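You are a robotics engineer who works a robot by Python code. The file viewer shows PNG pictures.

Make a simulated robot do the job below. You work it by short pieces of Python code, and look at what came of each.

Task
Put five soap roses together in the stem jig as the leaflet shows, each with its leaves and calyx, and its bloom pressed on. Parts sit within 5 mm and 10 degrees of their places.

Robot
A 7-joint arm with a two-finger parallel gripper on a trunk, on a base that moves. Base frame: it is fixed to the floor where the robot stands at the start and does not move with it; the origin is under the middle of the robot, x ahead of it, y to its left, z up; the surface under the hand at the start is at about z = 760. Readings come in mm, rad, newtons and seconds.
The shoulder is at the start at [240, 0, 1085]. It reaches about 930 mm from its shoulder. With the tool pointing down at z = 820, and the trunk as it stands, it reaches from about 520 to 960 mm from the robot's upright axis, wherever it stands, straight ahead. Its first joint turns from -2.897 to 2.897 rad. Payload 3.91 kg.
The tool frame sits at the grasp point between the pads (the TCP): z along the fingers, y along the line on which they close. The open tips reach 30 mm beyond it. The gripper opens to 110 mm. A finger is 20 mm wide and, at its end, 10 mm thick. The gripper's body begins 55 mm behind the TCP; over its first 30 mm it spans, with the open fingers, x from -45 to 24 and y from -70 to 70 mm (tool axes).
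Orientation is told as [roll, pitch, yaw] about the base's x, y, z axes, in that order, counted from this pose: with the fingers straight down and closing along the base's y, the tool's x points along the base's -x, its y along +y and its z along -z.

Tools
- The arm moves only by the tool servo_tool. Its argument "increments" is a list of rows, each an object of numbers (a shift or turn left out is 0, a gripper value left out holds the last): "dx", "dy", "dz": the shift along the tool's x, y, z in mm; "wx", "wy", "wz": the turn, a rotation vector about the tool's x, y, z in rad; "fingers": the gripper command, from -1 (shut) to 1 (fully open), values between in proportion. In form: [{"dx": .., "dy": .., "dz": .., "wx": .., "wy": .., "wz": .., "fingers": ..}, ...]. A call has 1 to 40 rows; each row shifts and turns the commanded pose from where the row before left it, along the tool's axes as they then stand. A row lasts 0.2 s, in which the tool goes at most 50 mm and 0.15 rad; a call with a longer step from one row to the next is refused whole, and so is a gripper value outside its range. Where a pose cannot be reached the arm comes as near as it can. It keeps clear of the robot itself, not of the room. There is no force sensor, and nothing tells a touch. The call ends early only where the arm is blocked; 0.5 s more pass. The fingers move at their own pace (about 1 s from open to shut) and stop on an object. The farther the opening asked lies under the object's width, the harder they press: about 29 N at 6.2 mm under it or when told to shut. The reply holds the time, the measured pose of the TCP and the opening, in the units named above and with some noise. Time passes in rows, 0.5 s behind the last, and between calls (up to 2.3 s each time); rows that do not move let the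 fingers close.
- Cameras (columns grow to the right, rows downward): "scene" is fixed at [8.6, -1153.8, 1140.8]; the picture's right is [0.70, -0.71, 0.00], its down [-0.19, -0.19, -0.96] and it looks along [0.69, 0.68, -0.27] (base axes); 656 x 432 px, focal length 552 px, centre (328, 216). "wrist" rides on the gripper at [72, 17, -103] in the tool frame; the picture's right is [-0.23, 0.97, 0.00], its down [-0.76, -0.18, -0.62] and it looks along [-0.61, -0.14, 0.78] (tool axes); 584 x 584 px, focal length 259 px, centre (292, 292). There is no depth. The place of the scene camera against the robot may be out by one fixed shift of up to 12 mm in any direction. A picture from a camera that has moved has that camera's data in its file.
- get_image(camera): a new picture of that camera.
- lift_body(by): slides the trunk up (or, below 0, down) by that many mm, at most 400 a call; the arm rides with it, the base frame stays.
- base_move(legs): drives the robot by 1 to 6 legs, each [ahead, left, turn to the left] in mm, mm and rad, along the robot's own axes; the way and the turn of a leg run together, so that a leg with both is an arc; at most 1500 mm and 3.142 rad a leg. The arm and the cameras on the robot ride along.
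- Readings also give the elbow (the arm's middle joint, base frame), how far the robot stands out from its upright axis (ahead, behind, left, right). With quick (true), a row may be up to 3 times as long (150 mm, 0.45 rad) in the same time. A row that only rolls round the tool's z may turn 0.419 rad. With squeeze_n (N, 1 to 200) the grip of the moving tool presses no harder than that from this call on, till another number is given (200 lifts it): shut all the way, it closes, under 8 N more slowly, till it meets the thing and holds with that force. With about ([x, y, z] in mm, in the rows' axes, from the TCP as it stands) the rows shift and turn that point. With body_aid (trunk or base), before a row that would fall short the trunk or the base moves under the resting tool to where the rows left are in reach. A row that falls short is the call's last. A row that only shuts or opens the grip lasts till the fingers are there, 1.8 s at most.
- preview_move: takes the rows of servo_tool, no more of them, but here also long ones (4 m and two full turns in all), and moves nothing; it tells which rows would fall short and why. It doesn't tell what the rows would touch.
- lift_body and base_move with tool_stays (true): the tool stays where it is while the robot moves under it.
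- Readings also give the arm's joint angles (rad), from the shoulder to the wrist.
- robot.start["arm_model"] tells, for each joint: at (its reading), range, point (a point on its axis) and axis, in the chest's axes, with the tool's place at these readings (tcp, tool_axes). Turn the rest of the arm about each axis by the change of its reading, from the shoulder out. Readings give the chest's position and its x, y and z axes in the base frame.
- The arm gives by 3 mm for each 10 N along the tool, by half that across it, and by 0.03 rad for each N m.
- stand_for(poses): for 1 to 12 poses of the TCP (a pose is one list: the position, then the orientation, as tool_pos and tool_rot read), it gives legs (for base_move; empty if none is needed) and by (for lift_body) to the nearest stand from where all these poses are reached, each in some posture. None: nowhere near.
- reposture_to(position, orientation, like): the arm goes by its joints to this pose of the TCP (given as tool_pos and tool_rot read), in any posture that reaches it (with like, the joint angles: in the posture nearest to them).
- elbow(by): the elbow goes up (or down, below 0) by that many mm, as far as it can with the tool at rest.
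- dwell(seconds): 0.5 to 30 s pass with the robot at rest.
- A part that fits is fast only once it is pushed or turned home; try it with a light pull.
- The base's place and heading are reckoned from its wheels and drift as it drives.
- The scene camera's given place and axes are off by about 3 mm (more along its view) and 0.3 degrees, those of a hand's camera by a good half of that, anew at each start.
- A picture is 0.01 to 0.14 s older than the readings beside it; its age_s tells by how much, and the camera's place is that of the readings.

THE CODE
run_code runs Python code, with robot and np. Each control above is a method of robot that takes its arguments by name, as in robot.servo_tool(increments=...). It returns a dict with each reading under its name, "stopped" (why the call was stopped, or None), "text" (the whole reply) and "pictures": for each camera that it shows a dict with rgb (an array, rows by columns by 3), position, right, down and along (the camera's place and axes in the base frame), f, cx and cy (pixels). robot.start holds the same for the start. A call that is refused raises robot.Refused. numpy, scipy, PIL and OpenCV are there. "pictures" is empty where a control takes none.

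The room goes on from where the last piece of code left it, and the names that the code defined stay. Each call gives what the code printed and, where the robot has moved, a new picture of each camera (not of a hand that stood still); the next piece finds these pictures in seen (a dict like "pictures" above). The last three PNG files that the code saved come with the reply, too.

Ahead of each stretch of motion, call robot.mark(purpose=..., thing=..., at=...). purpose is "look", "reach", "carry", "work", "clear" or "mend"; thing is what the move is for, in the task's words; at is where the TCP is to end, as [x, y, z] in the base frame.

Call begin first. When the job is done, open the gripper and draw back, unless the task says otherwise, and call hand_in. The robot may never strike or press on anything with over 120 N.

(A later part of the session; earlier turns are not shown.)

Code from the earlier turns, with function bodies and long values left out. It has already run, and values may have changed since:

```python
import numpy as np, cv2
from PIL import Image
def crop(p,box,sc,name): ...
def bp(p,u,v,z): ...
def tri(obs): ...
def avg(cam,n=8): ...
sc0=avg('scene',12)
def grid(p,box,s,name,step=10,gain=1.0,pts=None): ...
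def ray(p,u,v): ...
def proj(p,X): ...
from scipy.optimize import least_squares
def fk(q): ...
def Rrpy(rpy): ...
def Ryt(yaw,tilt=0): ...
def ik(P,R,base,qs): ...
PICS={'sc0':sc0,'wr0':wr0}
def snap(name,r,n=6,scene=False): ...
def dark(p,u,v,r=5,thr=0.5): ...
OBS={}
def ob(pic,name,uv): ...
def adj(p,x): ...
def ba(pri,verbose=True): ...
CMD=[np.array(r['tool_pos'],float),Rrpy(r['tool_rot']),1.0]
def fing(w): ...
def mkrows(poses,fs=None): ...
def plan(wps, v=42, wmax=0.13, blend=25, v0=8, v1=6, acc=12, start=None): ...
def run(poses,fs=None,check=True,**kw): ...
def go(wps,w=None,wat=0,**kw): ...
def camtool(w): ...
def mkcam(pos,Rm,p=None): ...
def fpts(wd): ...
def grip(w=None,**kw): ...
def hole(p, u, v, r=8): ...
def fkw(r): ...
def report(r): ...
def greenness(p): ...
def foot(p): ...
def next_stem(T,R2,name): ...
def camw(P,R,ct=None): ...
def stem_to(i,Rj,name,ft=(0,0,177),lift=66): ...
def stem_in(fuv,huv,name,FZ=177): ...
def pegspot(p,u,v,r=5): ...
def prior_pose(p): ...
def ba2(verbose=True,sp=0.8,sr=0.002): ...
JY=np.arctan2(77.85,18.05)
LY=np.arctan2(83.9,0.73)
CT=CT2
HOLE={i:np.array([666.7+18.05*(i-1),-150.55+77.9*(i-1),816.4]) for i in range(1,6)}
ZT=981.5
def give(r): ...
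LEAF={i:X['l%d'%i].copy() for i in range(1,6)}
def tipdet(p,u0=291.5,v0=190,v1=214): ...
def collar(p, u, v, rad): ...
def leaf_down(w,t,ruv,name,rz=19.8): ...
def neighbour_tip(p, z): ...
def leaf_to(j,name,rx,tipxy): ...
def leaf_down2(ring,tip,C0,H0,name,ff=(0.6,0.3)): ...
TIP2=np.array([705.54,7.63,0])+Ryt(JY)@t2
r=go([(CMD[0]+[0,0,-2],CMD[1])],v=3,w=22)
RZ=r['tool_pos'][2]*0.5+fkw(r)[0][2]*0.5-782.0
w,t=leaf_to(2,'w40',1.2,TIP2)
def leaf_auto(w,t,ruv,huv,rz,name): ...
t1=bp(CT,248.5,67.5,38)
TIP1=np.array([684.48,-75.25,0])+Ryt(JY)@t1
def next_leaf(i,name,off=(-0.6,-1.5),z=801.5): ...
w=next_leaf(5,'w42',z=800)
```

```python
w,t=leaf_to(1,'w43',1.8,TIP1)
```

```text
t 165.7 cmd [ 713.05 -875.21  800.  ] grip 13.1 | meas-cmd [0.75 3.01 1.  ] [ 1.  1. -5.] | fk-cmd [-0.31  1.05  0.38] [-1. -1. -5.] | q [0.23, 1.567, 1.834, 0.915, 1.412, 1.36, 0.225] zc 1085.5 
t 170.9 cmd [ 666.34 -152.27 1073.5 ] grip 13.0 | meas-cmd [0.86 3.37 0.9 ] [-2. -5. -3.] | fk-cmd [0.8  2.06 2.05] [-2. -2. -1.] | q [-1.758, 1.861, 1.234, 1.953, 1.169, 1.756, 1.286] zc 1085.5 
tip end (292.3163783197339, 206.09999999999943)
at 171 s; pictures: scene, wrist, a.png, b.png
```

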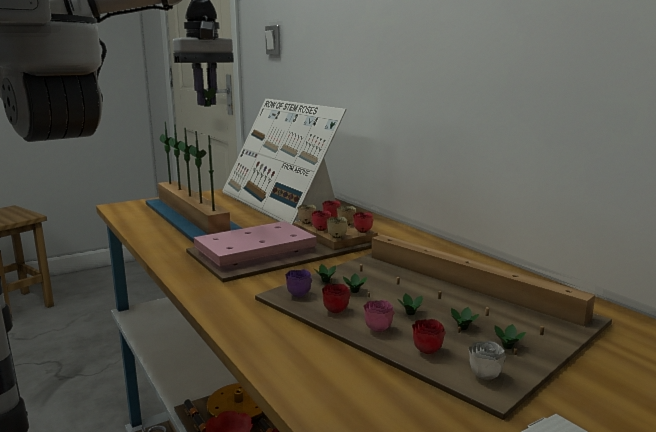

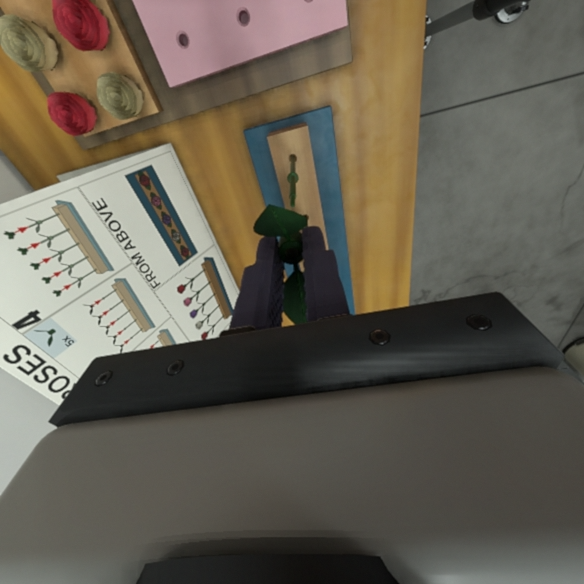

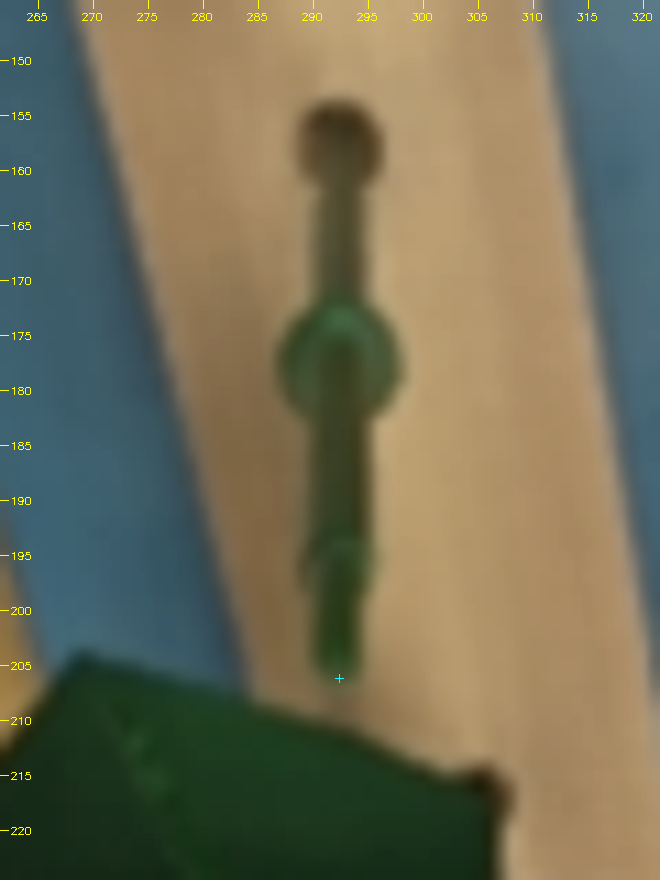

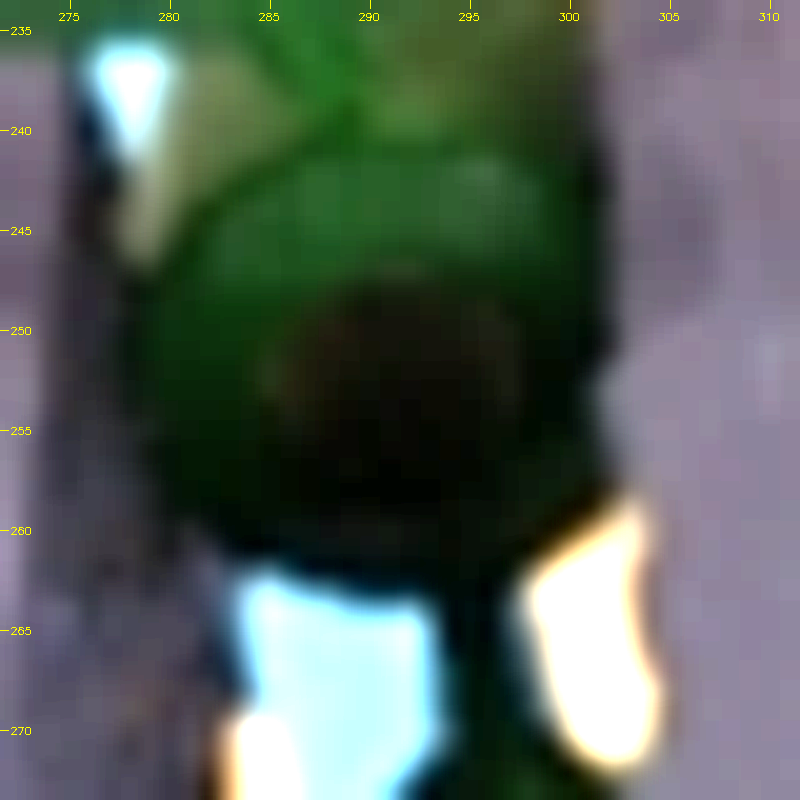

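```python
leaf_auto(w,(t[0],t[1]+0.4),(291.4,252.6),(292.4,157.8),19.3,'w44')
def rectify(p,quad,size,name,gain=1.0):
    M=cv2.getPerspectiveTransform(np.float32(quad),np.float32([[0,0],[size[0],0],[size[0],size[1]],[0,size[1]]]))
    im=cv2.warpPerspective(p['f32'].astype(np.float32),M,size,flags=cv2.INTER_CUBIC); Image.fromarray(np.clip(im*gain,0,255).astype(np.uint8)).save(name)
im=Image.fromarray(PICS['w43']['rgb']).crop((0,170,140,400)).resize((980,1610),Image.BICUBIC).rotate(-115,expand=True,resample=Image.BICUBIC); im.save('c.png')
```

```text
[ 2.17  0.09 19.3 ] [ 1.24  0.58 94.  ] [  0.49   0.66 169.9 ] [  0.94   1.05 258.1 ]
shift [-0.93  0.49  0.  ] lean [ 0.3  -0.48  0.  ]
t 172.2 cmd [ 665.64 -151.77 1019.  ] grip 13.0 | meas-cmd [1.46 1.37 1.7 ] [-2. -3. -3.] | fk-cmd [1.13 1.59 1.53] [-1. -1. -3.] | q [-1.768, 1.792, 1.325, 2.026, 1.262, 1.686, 1.267] zc 1085.5 
left [ 0.11 -0.09  0.  ] (np.float64(291.5809313973975), np.float64(195.3498604681412), np.float64(6.7968036577162305))
t 173.2 cmd [ 665.71 -151.89 1008.  ] grip 13.0 | meas-cmd [1.19 2.29 0.9 ] [-2. -3. -3.] | fk-cmd [0.52 1.07 1.47] [-2. -1. -3.] | q [-1.77, 1.778, 1.344, 2.04, 1.281, 1.672, 1.262] zc 1085.5 
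t 174.5 cmd [ 665.63 -151.81  987.  ] grip 13.0 | meas-cmd [0.57 2.21 1.  ] [-2. -3. -3.] | fk-cmd [0.39 1.07 1.11] [-4.  0. -3.] | q [-1.772, 1.752, 1.384, 2.059, 1.319, 1.646, 1.257] zc 1085.5 
t 176.2 cmd [ 665.31 -151.49  935.  ] grip 13.0 | meas-cmd [1.09 2.09 3.9 ] [-0. -6. -3.] | fk-cmd [1.07 1.44 4.78] [-1. -4. -3.] | q [-1.775, 1.695, 1.48, 2.093, 1.419, 1.583, 1.246] zc 1085.8 
give 3.2544309680819197
at 176 s; pictures: scene, wrist, a.png, b.png, c.png
```

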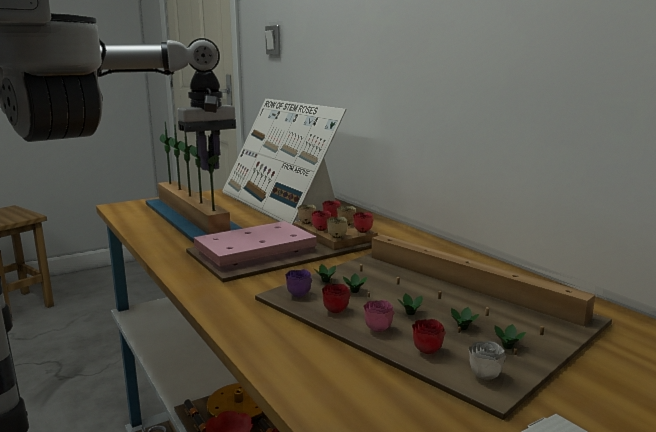

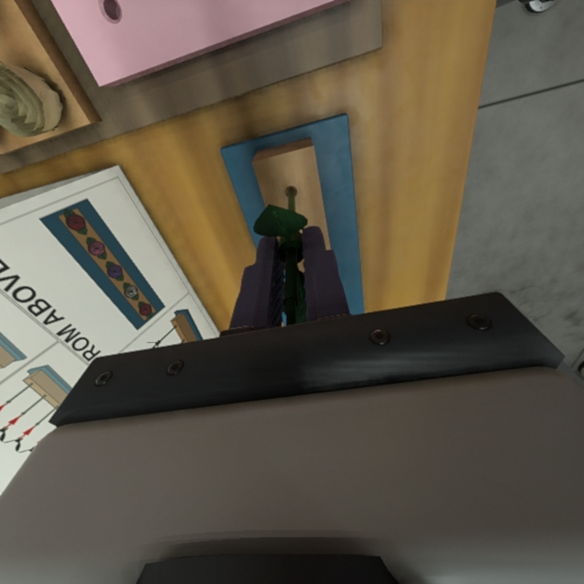

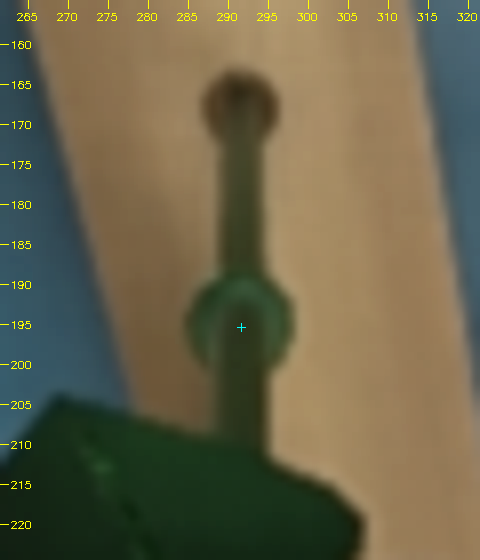

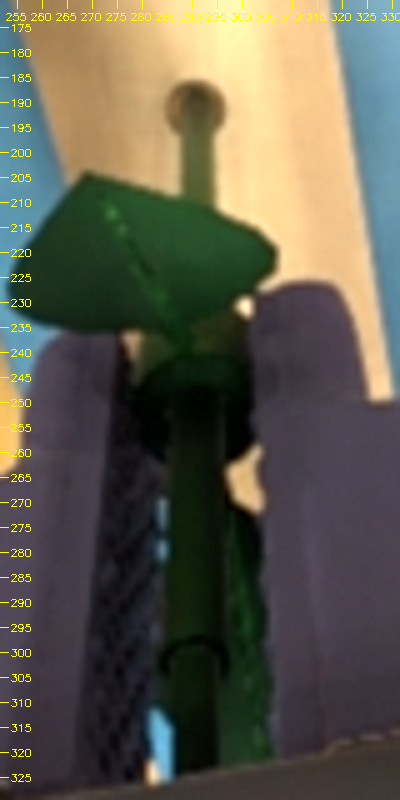

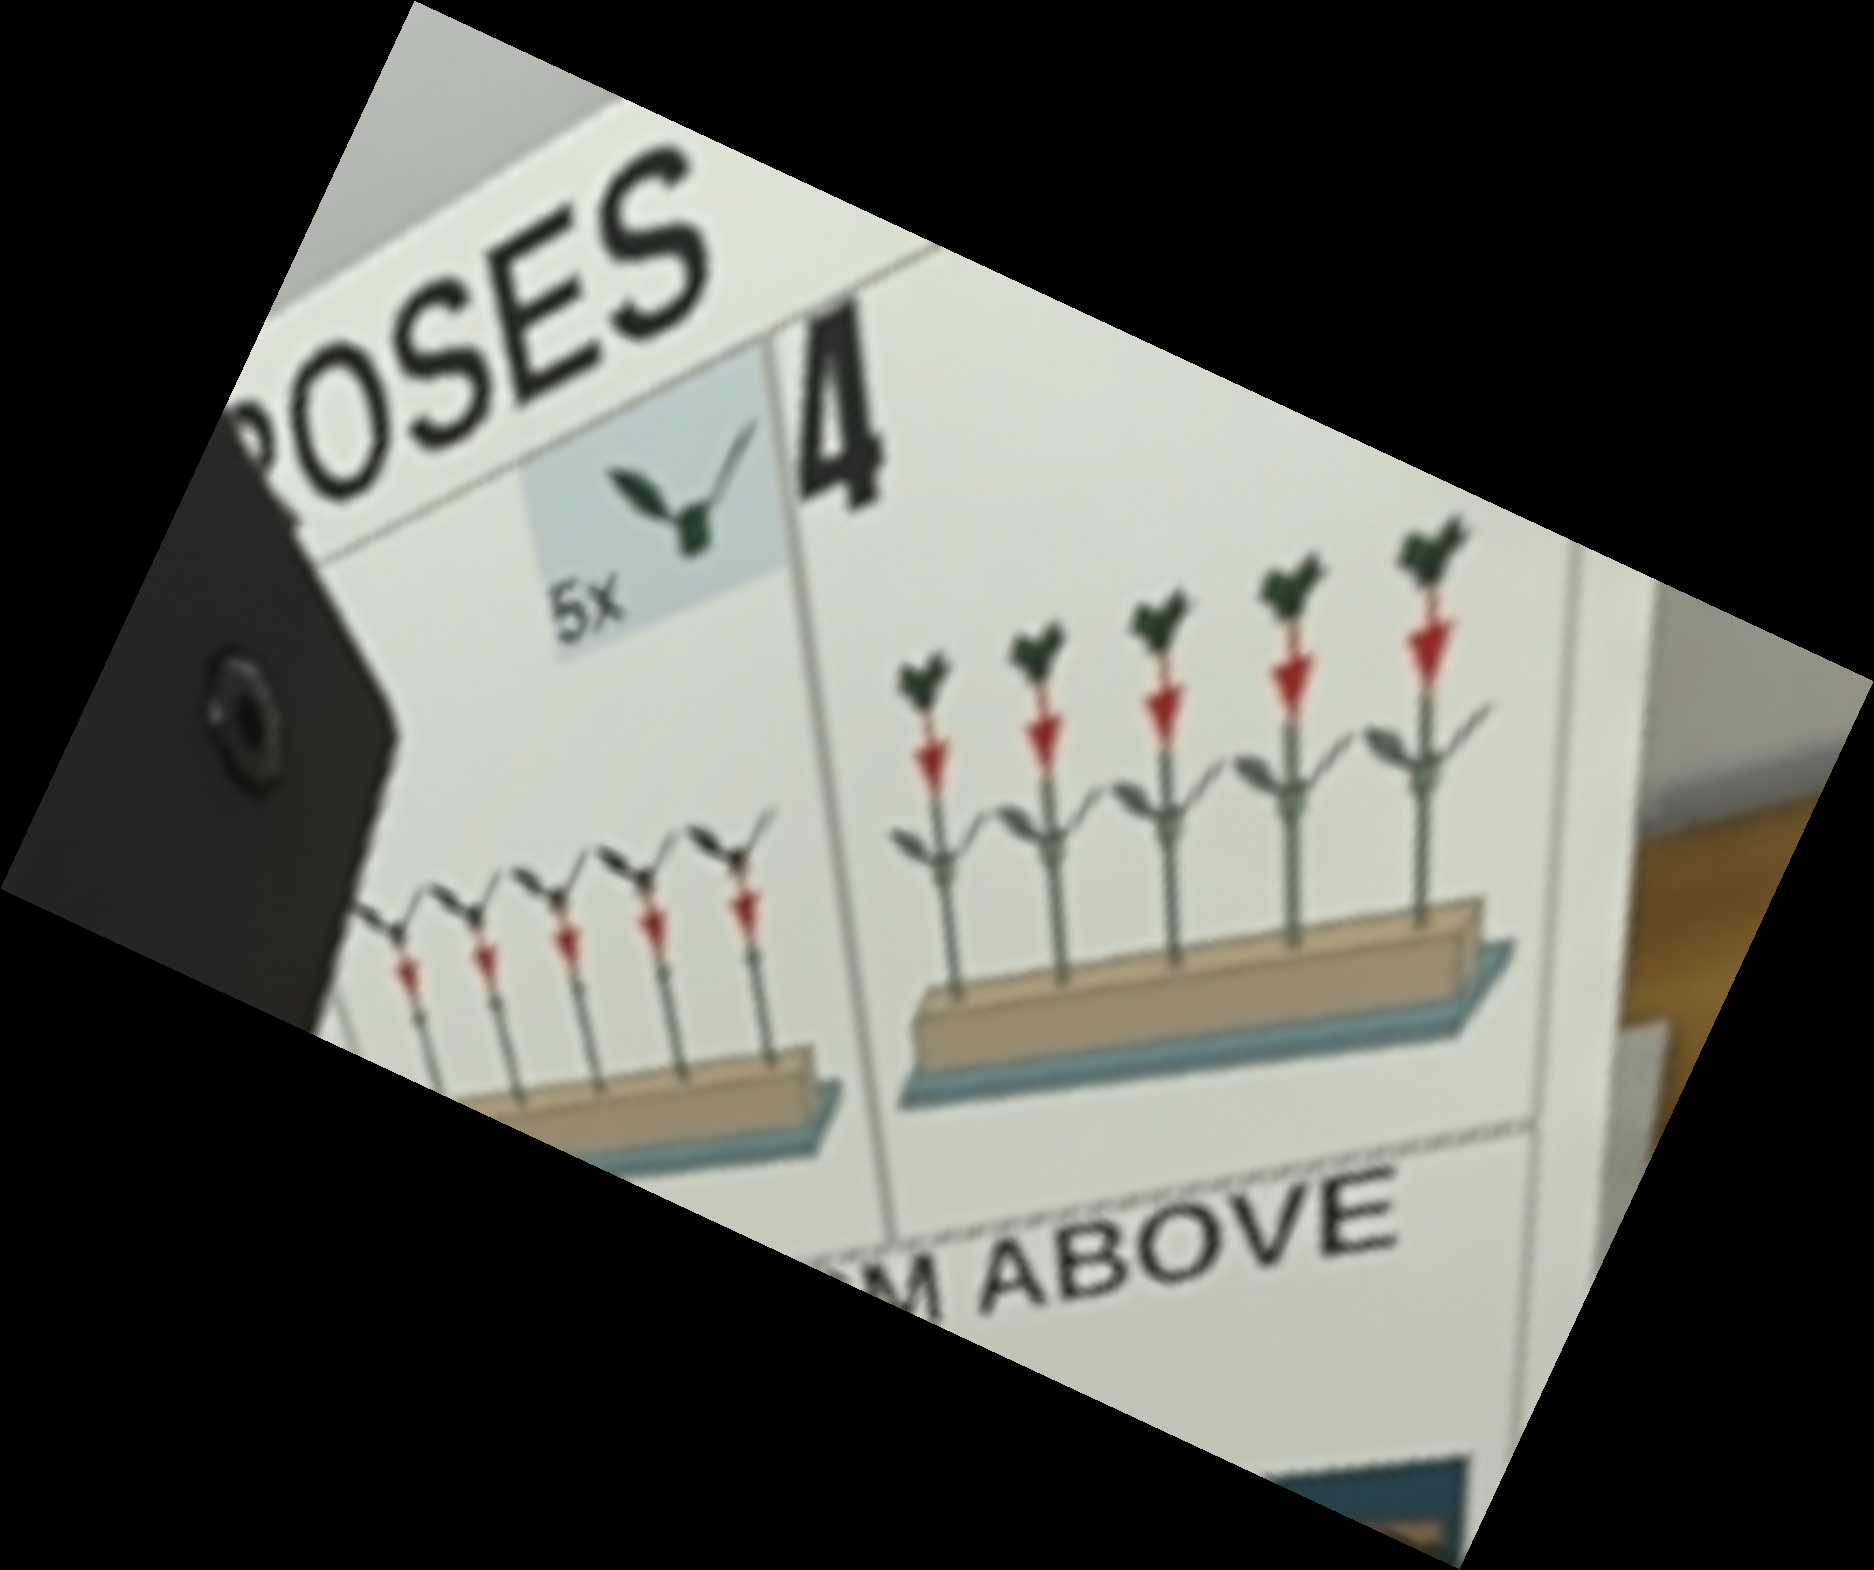

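```python
grid(PICS['w26'],(395,0,545,295),5,'a.png',gain=1.6)
grid(PICS['w36'],(350,0,510,275),5,'b.png',gain=1.6)
grid(PICS['w39'],(360,0,515,290),5,'c.png',gain=1.6)
```

```text
at 176 s; pictures: a.png, b.png, c.png
```

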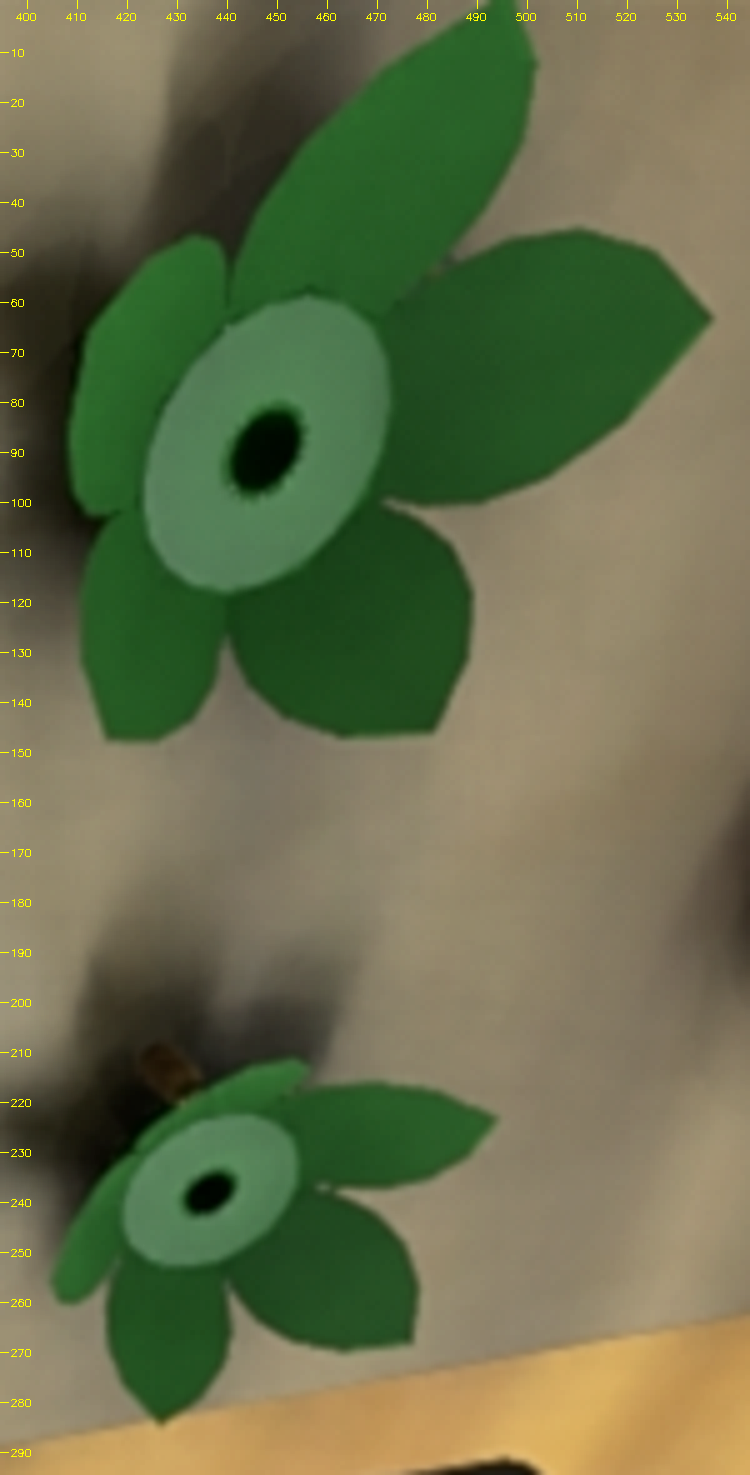

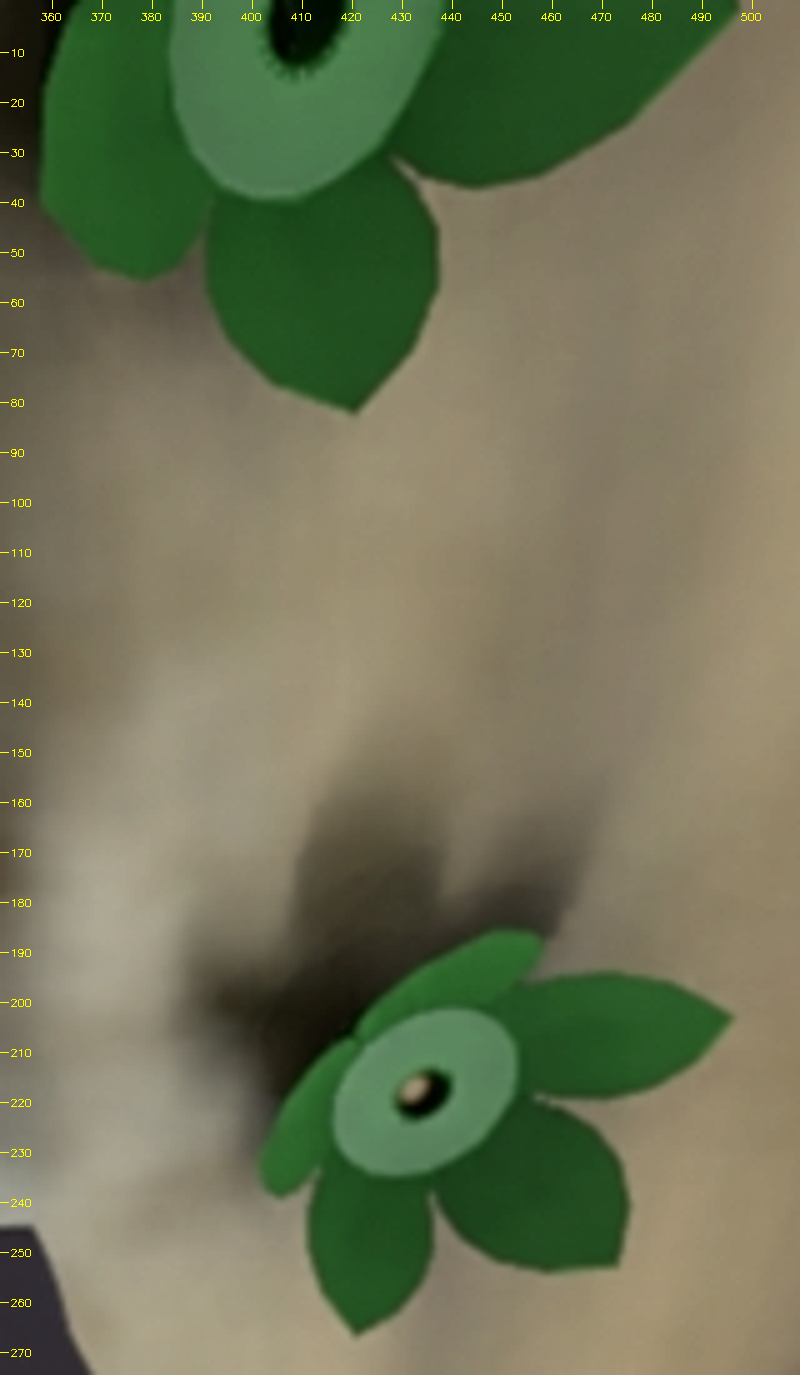

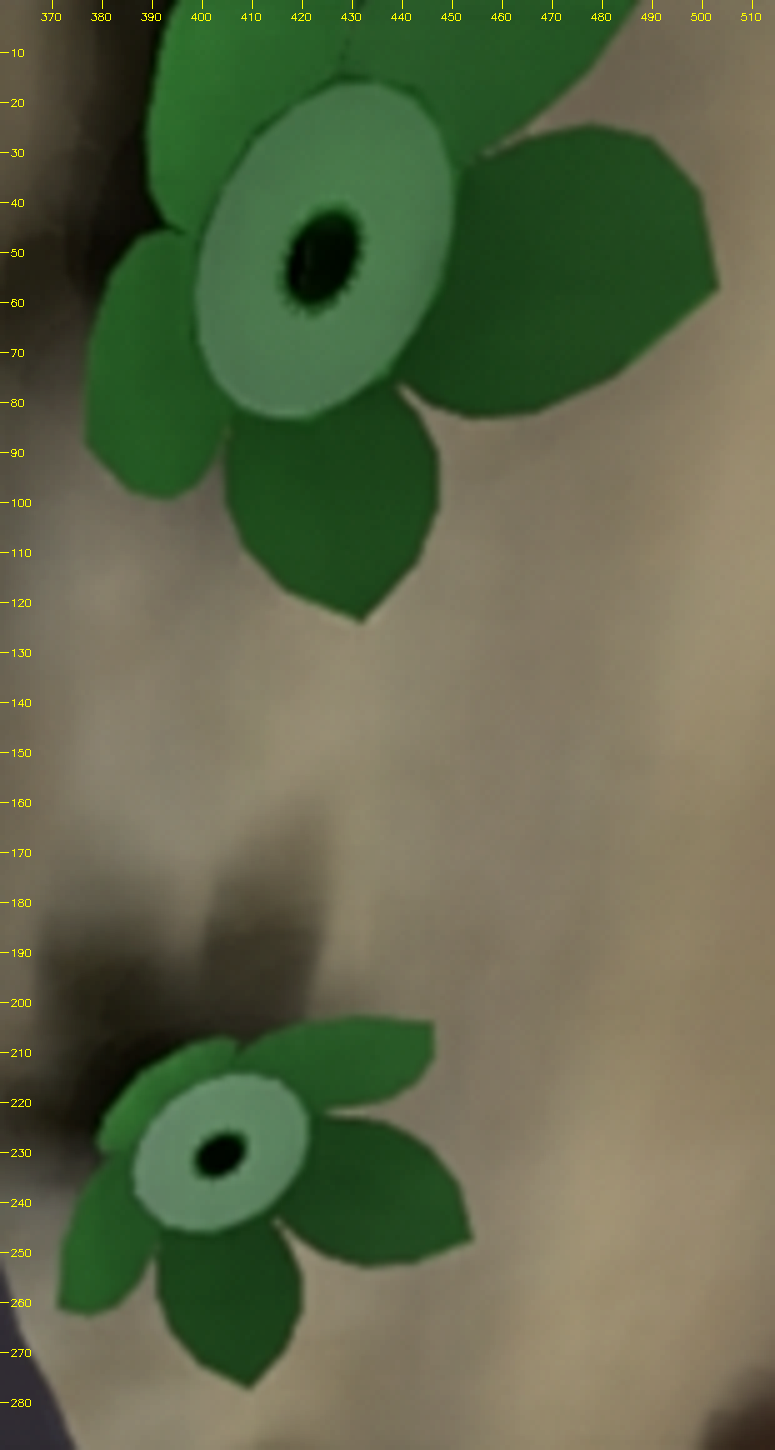

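```python
def pcam(k):
    P,R=prior_pose(PICS[k]); return camw(P,R)
for k,uv in {'l3':(291.6,252.2),'c3':(434.3,218.2)}.items(): ob('w36',k,uv)
for k,uv in {'l4':(292.5,251.4),'c4':(403.6,230.4),'c5':(424.2,51.4)}.items(): ob('w39',k,uv)
ob('w42','l5',(292.3,252.6)); ob('w33','l2',(293,255))
def darkc(p,u,v,r): return dark(p,u,v,r=r,thr=0.6)
print(darkc(PICS['w42'],413,250.5,7),darkc(PICS['w33'],429,270,6))
ob('w42','c5',darkc(PICS['w42'],413,250.5,7)); ob('w33','c2',darkc(PICS['w33'],429,270,6))
for k,n,uv in (('w33','g3',(239,50)),('w36','g4',(236,46)),('w39','g5',(239,46))):
    g=PICS[k]['f32'][...,0]; u,v=uv; s=g[v-14:v+15,u-12:u+13]; m=s>(s.max()*0.7); ys,xs=np.where(m); ob(k,n,(xs.mean()+u-12,ys.mean()+v-14)); print(k,n,OBS[(k,n)])
X,CT2,scB,CS=ba2(False)
print(CT2['position'])
for n in ('c1','c2','c3','c4','c5','l1','l2','l3','l4','l5','tc','tc2','tc3','j1','j3','j4'): print(n,X[n])
TIPS={1:[('w26',(494.3,223.3)),('w26',(477,268)),('w26',(427,284.5))],2:[('w26',(537.3,63.2)),('w26',(481.6,146)),('w26',(416,147.3))],
3:[('w36',(496.5,203)),('w36',(473.2,252.6)),('w36',(420.8,266.7))],4:[('w39',(446,204)),('w39',(454.2,247.5)),('w39',(409.5,277.4)),('w39',(371.3,261))],5:[('w39',(503.3,57)),('w39',(432,124)),('w39',(376.6,88))]}
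def f(x):
    res=[]
    for i,l in TIPS.items():
        for j,(k,uv) in enumerate(l):
            a=x[1+i]-j*2*np.pi/5; res.append(proj(CS[k],X['c%d'%i]+[x[0]*np.cos(a),x[0]*np.sin(a),x[1]])-uv)
    return np.concatenate(res)
s=least_squares(f,[22,10,3.2,3.2,3.2,3.9,2.8]); print(s.x[:2],np.degrees(s.x[2:]),np.degrees(s.x[2:])%72,np.abs(s.fun).max())
CYAW=dict(zip(range(1,6),s.x[2:]))
c=CS['w26']; z=X['c2'][2]; print('hub',np.linalg.norm(bp(c,423.3,97,z)-X['c2']),np.linalg.norm(bp(c,472.7,80,z)-X['c2']),'bore',np.linalg.norm(bp(c,440.3,92,z)-X['c2']),np.linalg.norm(bp(c,455,86,z)-X['c2']))
```

```text
(np.float64(412.5456094611062), np.float64(250.71110432412124)) (np.float64(428.7599411416504), np.float64(270.31523172013823))
w33 g3 (np.float64(239.33064516129033), np.float64(50.516129032258064))
w36 g4 (np.float64(236.03100775193798), np.float64(46.08527131782946))
w39 g5 (np.float64(239.16260162601625), np.float64(46.4390243902439))
[  71.19   16.22 -103.63]
c1 [ 638.99 -526.4   778.57]
c2 [ 641.07 -591.63  778.36]
c3 [ 639.59 -705.97  777.98]
c4 [ 654.04 -787.08  778.81]
c5 [ 648.76 -858.07  779.27]
l1 [ 716.94 -538.55  781.34]
l2 [ 715.66 -622.72  781.89]
l3 [ 715.21 -706.44  781.73]
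l4 [ 714.24 -790.26  781.8 ]
l5 [ 713.25 -874.2   781.76]
tc [ 836.92 -488.44  764.79]
tc2 [ 517.99 -485.73  764.8 ]
tc3 [ 513.93 -924.03  766.29]
j1 [ 666.69 -150.76  816.33]
j3 [702.7    4.96 816.24]
j4 [720.74  82.85 816.7 ]
[21.29 13.95] [209.33 185.28 203.45 231.59 159.59] [65.33 41.28 59.45 15.59 15.59] 0.616819237361284
hub 8.958387010853027 8.92192392777004 bore 2.6595902108806335 2.6635083030165028
at 176 s; pictures: none, as the robot has not moved
```

```python
CT=CT2; scA=scB
BL=tri([(scA,222.3,191.5),(CS['wr0'],388.5,297.5)]); print(BL)
BR=bp(CS['wr0'],211,297.3,BL[0][2]); print(BR)
ex=(BR-BL[0]); W=np.linalg.norm(ex); ex/=W
def f(x):
    n=np.array([-ex[1],ex[0],0]); up=n*np.cos(x[0])+np.array([0,0,np.sin(x[0])])
    return np.r_[proj(scA,BL[0]+up*x[1])-(264.5,97.8),proj(scA,BR+up*x[1])-(345,107.5)]
s=least_squares(f,[1.0,290]); print(W,s.x,s.fun)
n=np.array([-ex[1],ex[0],0]); up=n*np.cos(s.x[0])+np.array([0,0,np.sin(s.x[0])]); HH=s.x[1]
def flat(c,p,box,ppm):
    xs=np.arange(box[0],box[2],1/ppm); ys=np.arange(box[3],box[1],-1/ppm); P=BL[0]+xs[None,:,None]*ex+ys[:,None,None]*up
    uv=proj(c,P.reshape(-1,3)).reshape(len(ys),len(xs),2).astype(np.float32)
    return np.clip(cv2.remap(p['f32'].astype(np.float32),uv[...,0],uv[...,1],cv2.INTER_CUBIC),0,255).astype(np.uint8)
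ims=[flat(pcam(k),PICS[k],(0,0,W,HH),1.1) for k in ('w13','w17','w18','w37','w40','w43','w44','w44b','w41')]
Image.fromarray(np.vstack([np.hstack(ims[i:i+3]) for i in (0,3,6)])).save('a.png')
Image.fromarray(np.vstack([flat(pcam('w43'),PICS['w43'],(W-115,HH*0.48,W,HH*0.92),7),flat(scA,sc0,(W-115,HH*0.68,W,HH*0.92),7)])).save('b.png')
```

```text
(array([913.37, 174.7 , 762.32]), [array([-0.2,  0.2]), array([-0.1,  0.3])])
[ 818.04 -237.41  762.32]
422.9963805394164 [  1.07 302.28] [-0.07 -0.29  0.06  0.23]
at 176 s; pictures: a.png, b.png
```

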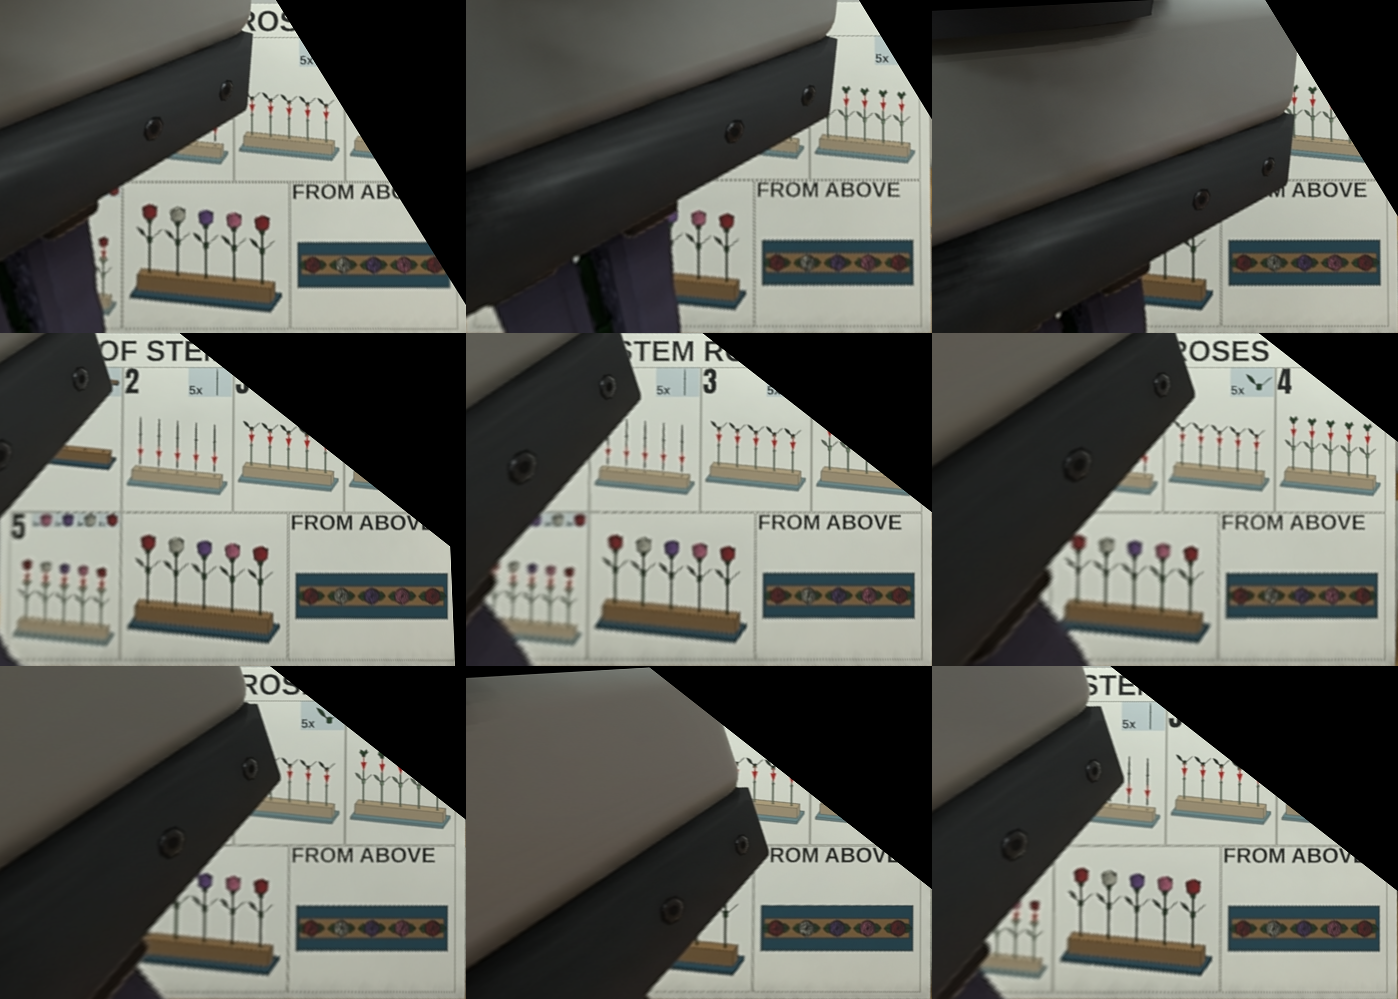

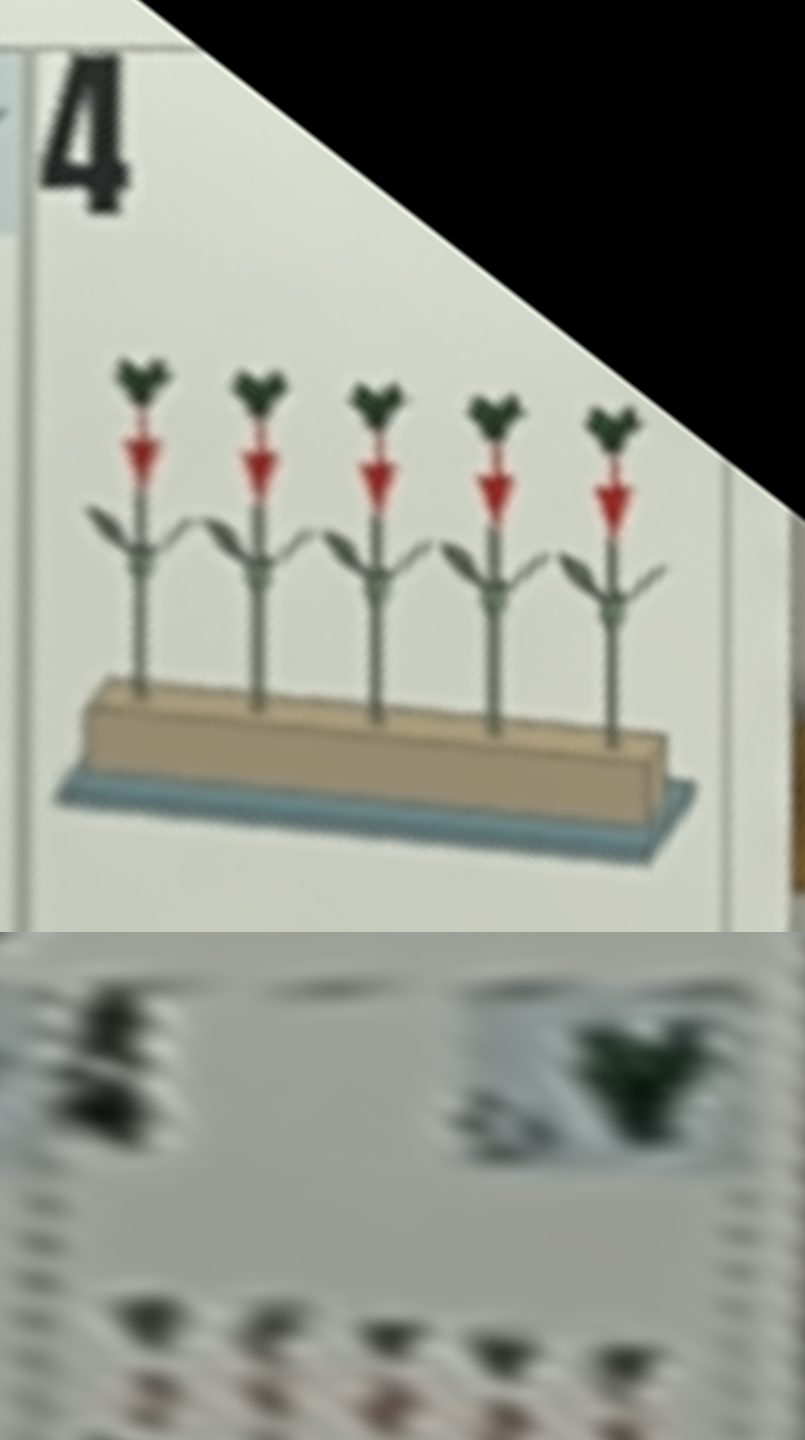

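```python
CAL={i:X['c%d'%i].copy() for i in range(1,6)}
CPL=JY-np.radians(18)
def pickyaw(i,near=np.radians(60)):
    y=CPL-((JY-np.pi)-CYAW[i]); k=np.round((near-y)/(2*np.pi/5)); return y+k*2*np.pi/5
print([round(np.degrees(pickyaw(i)),1) for i in range(1,6)],np.degrees(CPL))
def next_calyx(i,name,thing,open1,off=(-0.7,-1.5),z=799.5,up=1020):
    P0=CMD[0].copy(); R0_=CMD[1]
    robot.mark(purpose='clear',thing=thing,at=[float(P0[0]),float(P0[1]),up+5])
    r=grip(open1); wa=snap(name+'a',r,4,True)
    T=np.array([CAL[i][0]+off[0],CAL[i][1]+off[1],z]); RL=Ryt(pickyaw(i))
    robot.mark(purpose='reach',thing='calyx',at=T.tolist())
    wps=[([P0[0],P0[1],up],R0_,25),([P0[0]-7,P0[1]-30,up+16],R0_)]
    if P0[1]>-120: wps+=[([662,-195,up+14],R0_)]
    r=go(wps+[(T+[1,18,90],RL),(T+[0,0,55],RL,25),(T,RL,14)],blend=14,w=56,wat=0.4)
    w=snap(name,r,6,True)
    grid(wa,(222,170,362,330),5,'a.png',gain=1.6)
    grid(w,(222,190,362,330),7,'b.png',gain=2.0,step=10,pts=[proj(CT,[0,0,21])])
    grid(PICS[name+'s'],(145,110,235,220),9,'c.png',gain=1.7)
    return w
w=next_calyx(1,'w45','leaves',34)
```

```text
[np.float64(83.3), np.float64(59.3), np.float64(77.4), np.float64(33.6), np.float64(33.6)] 58.94627109487505
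t 177.2 cmd [ 665.31 -151.49  935.  ] grip 33.9 | meas-cmd [1.09 2.39 0.1 ] [-0. -6. -3.] | fk-cmd [0.68 1.55 2.11] [-1. -6. -1.] | q [-1.777, 1.693, 1.485, 2.096, 1.424, 1.578, 1.244] zc 1085.5 
t 181.7 cmd [ 638.29 -527.9   799.5 ] grip 56.0 | meas-cmd [0.51 1.8  1.4 ] [ 2. -1.  1.] | fk-cmd [-0.22  0.79  0.16] [ 4. -0. -0.] | q [-0.78, 1.703, 1.883, 2.18, 1.641, 1.244, 0.066] zc 1087.3
at 182 s; pictures: scene, wrist, a.png, b.png, c.png
```

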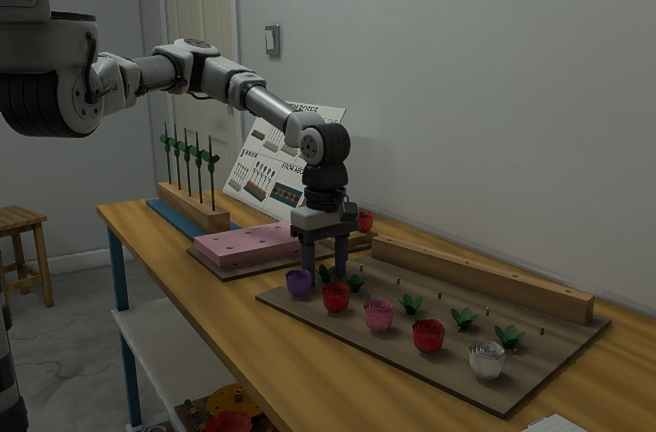

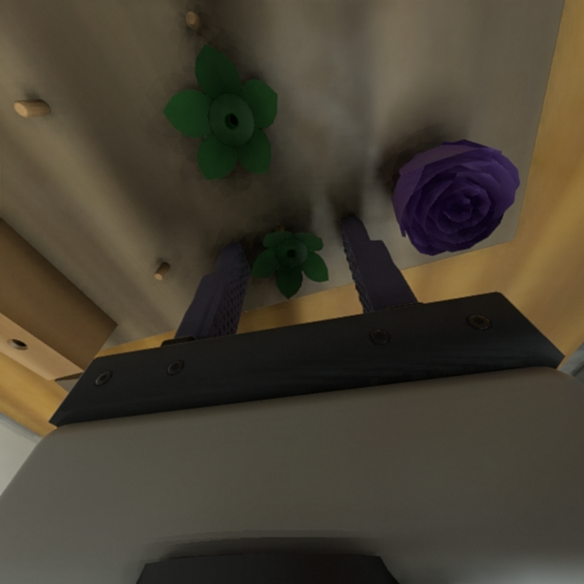

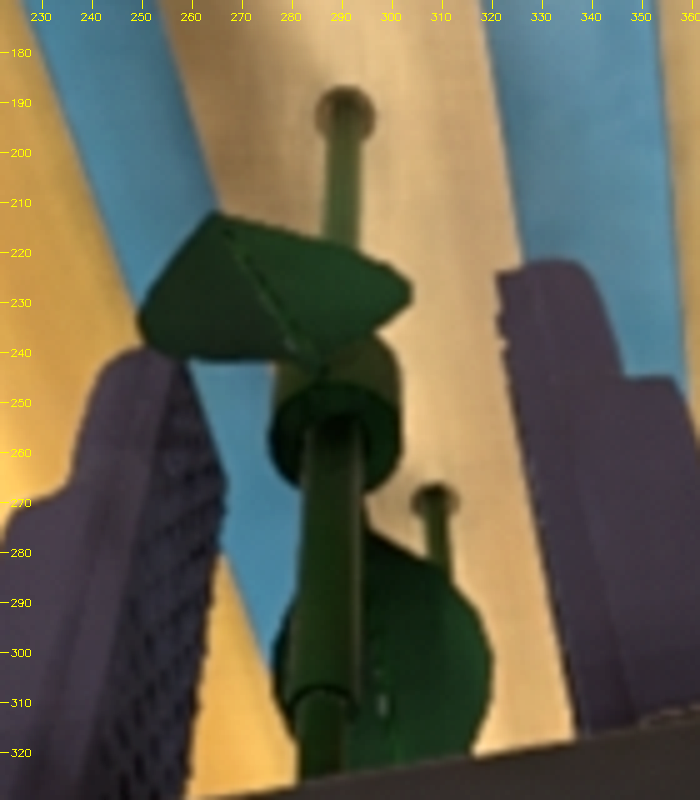

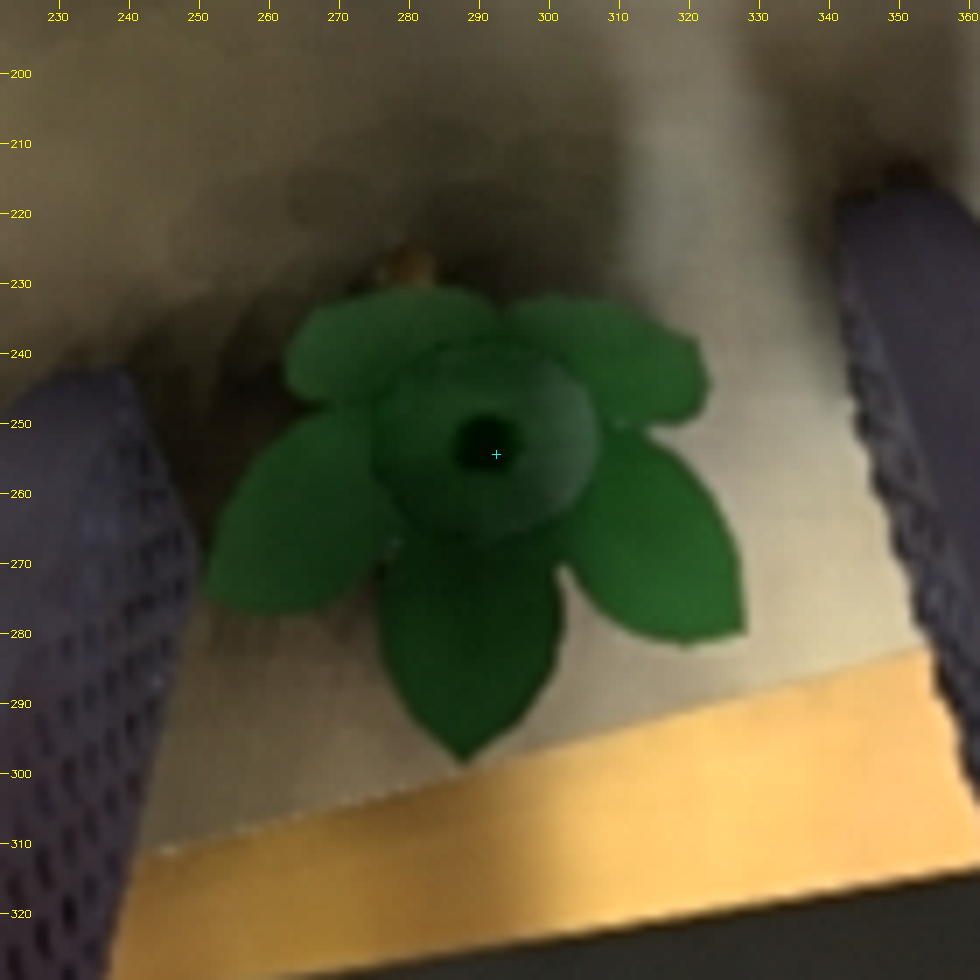

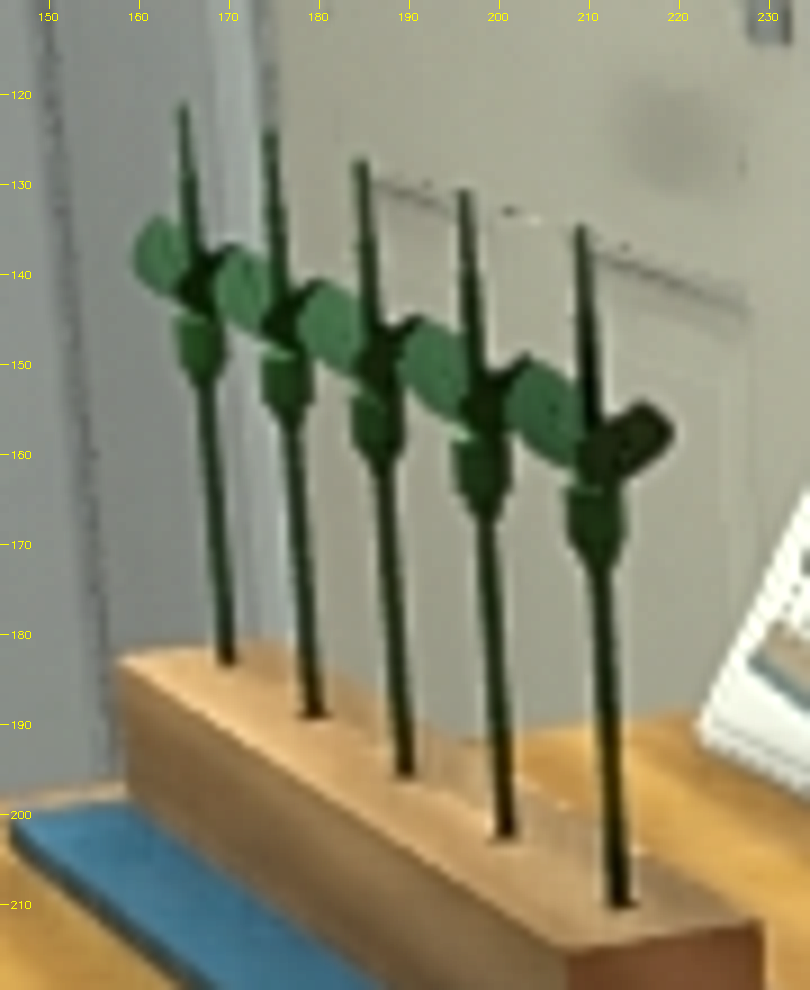

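```python
r=grip(None,squeeze_n=10)
w=snap('w46',r,8,True)
grid(w,(232,200,352,320),8,'a.png',gain=2.4,step=10,pts=[proj(CT,[0,0,21])])
grid(PICS['w46s'],(295,235,365,300),14,'b.png',gain=1.9,step=5)
```

```text
t 182.8 cmd [ 638.29 -527.9   799.5 ] grip 45.8 | meas-cmd [0.71 1.8  1.3 ] [ 2. -3.  1.] | fk-cmd [-0.22  0.79  0.16] [ 4. -0. -0.] | q [-0.78, 1.703, 1.883, 2.18, 1.641, 1.244, 0.066] zc 1087.3
at 183 s; pictures: scene, wrist, a.png, b.png
```

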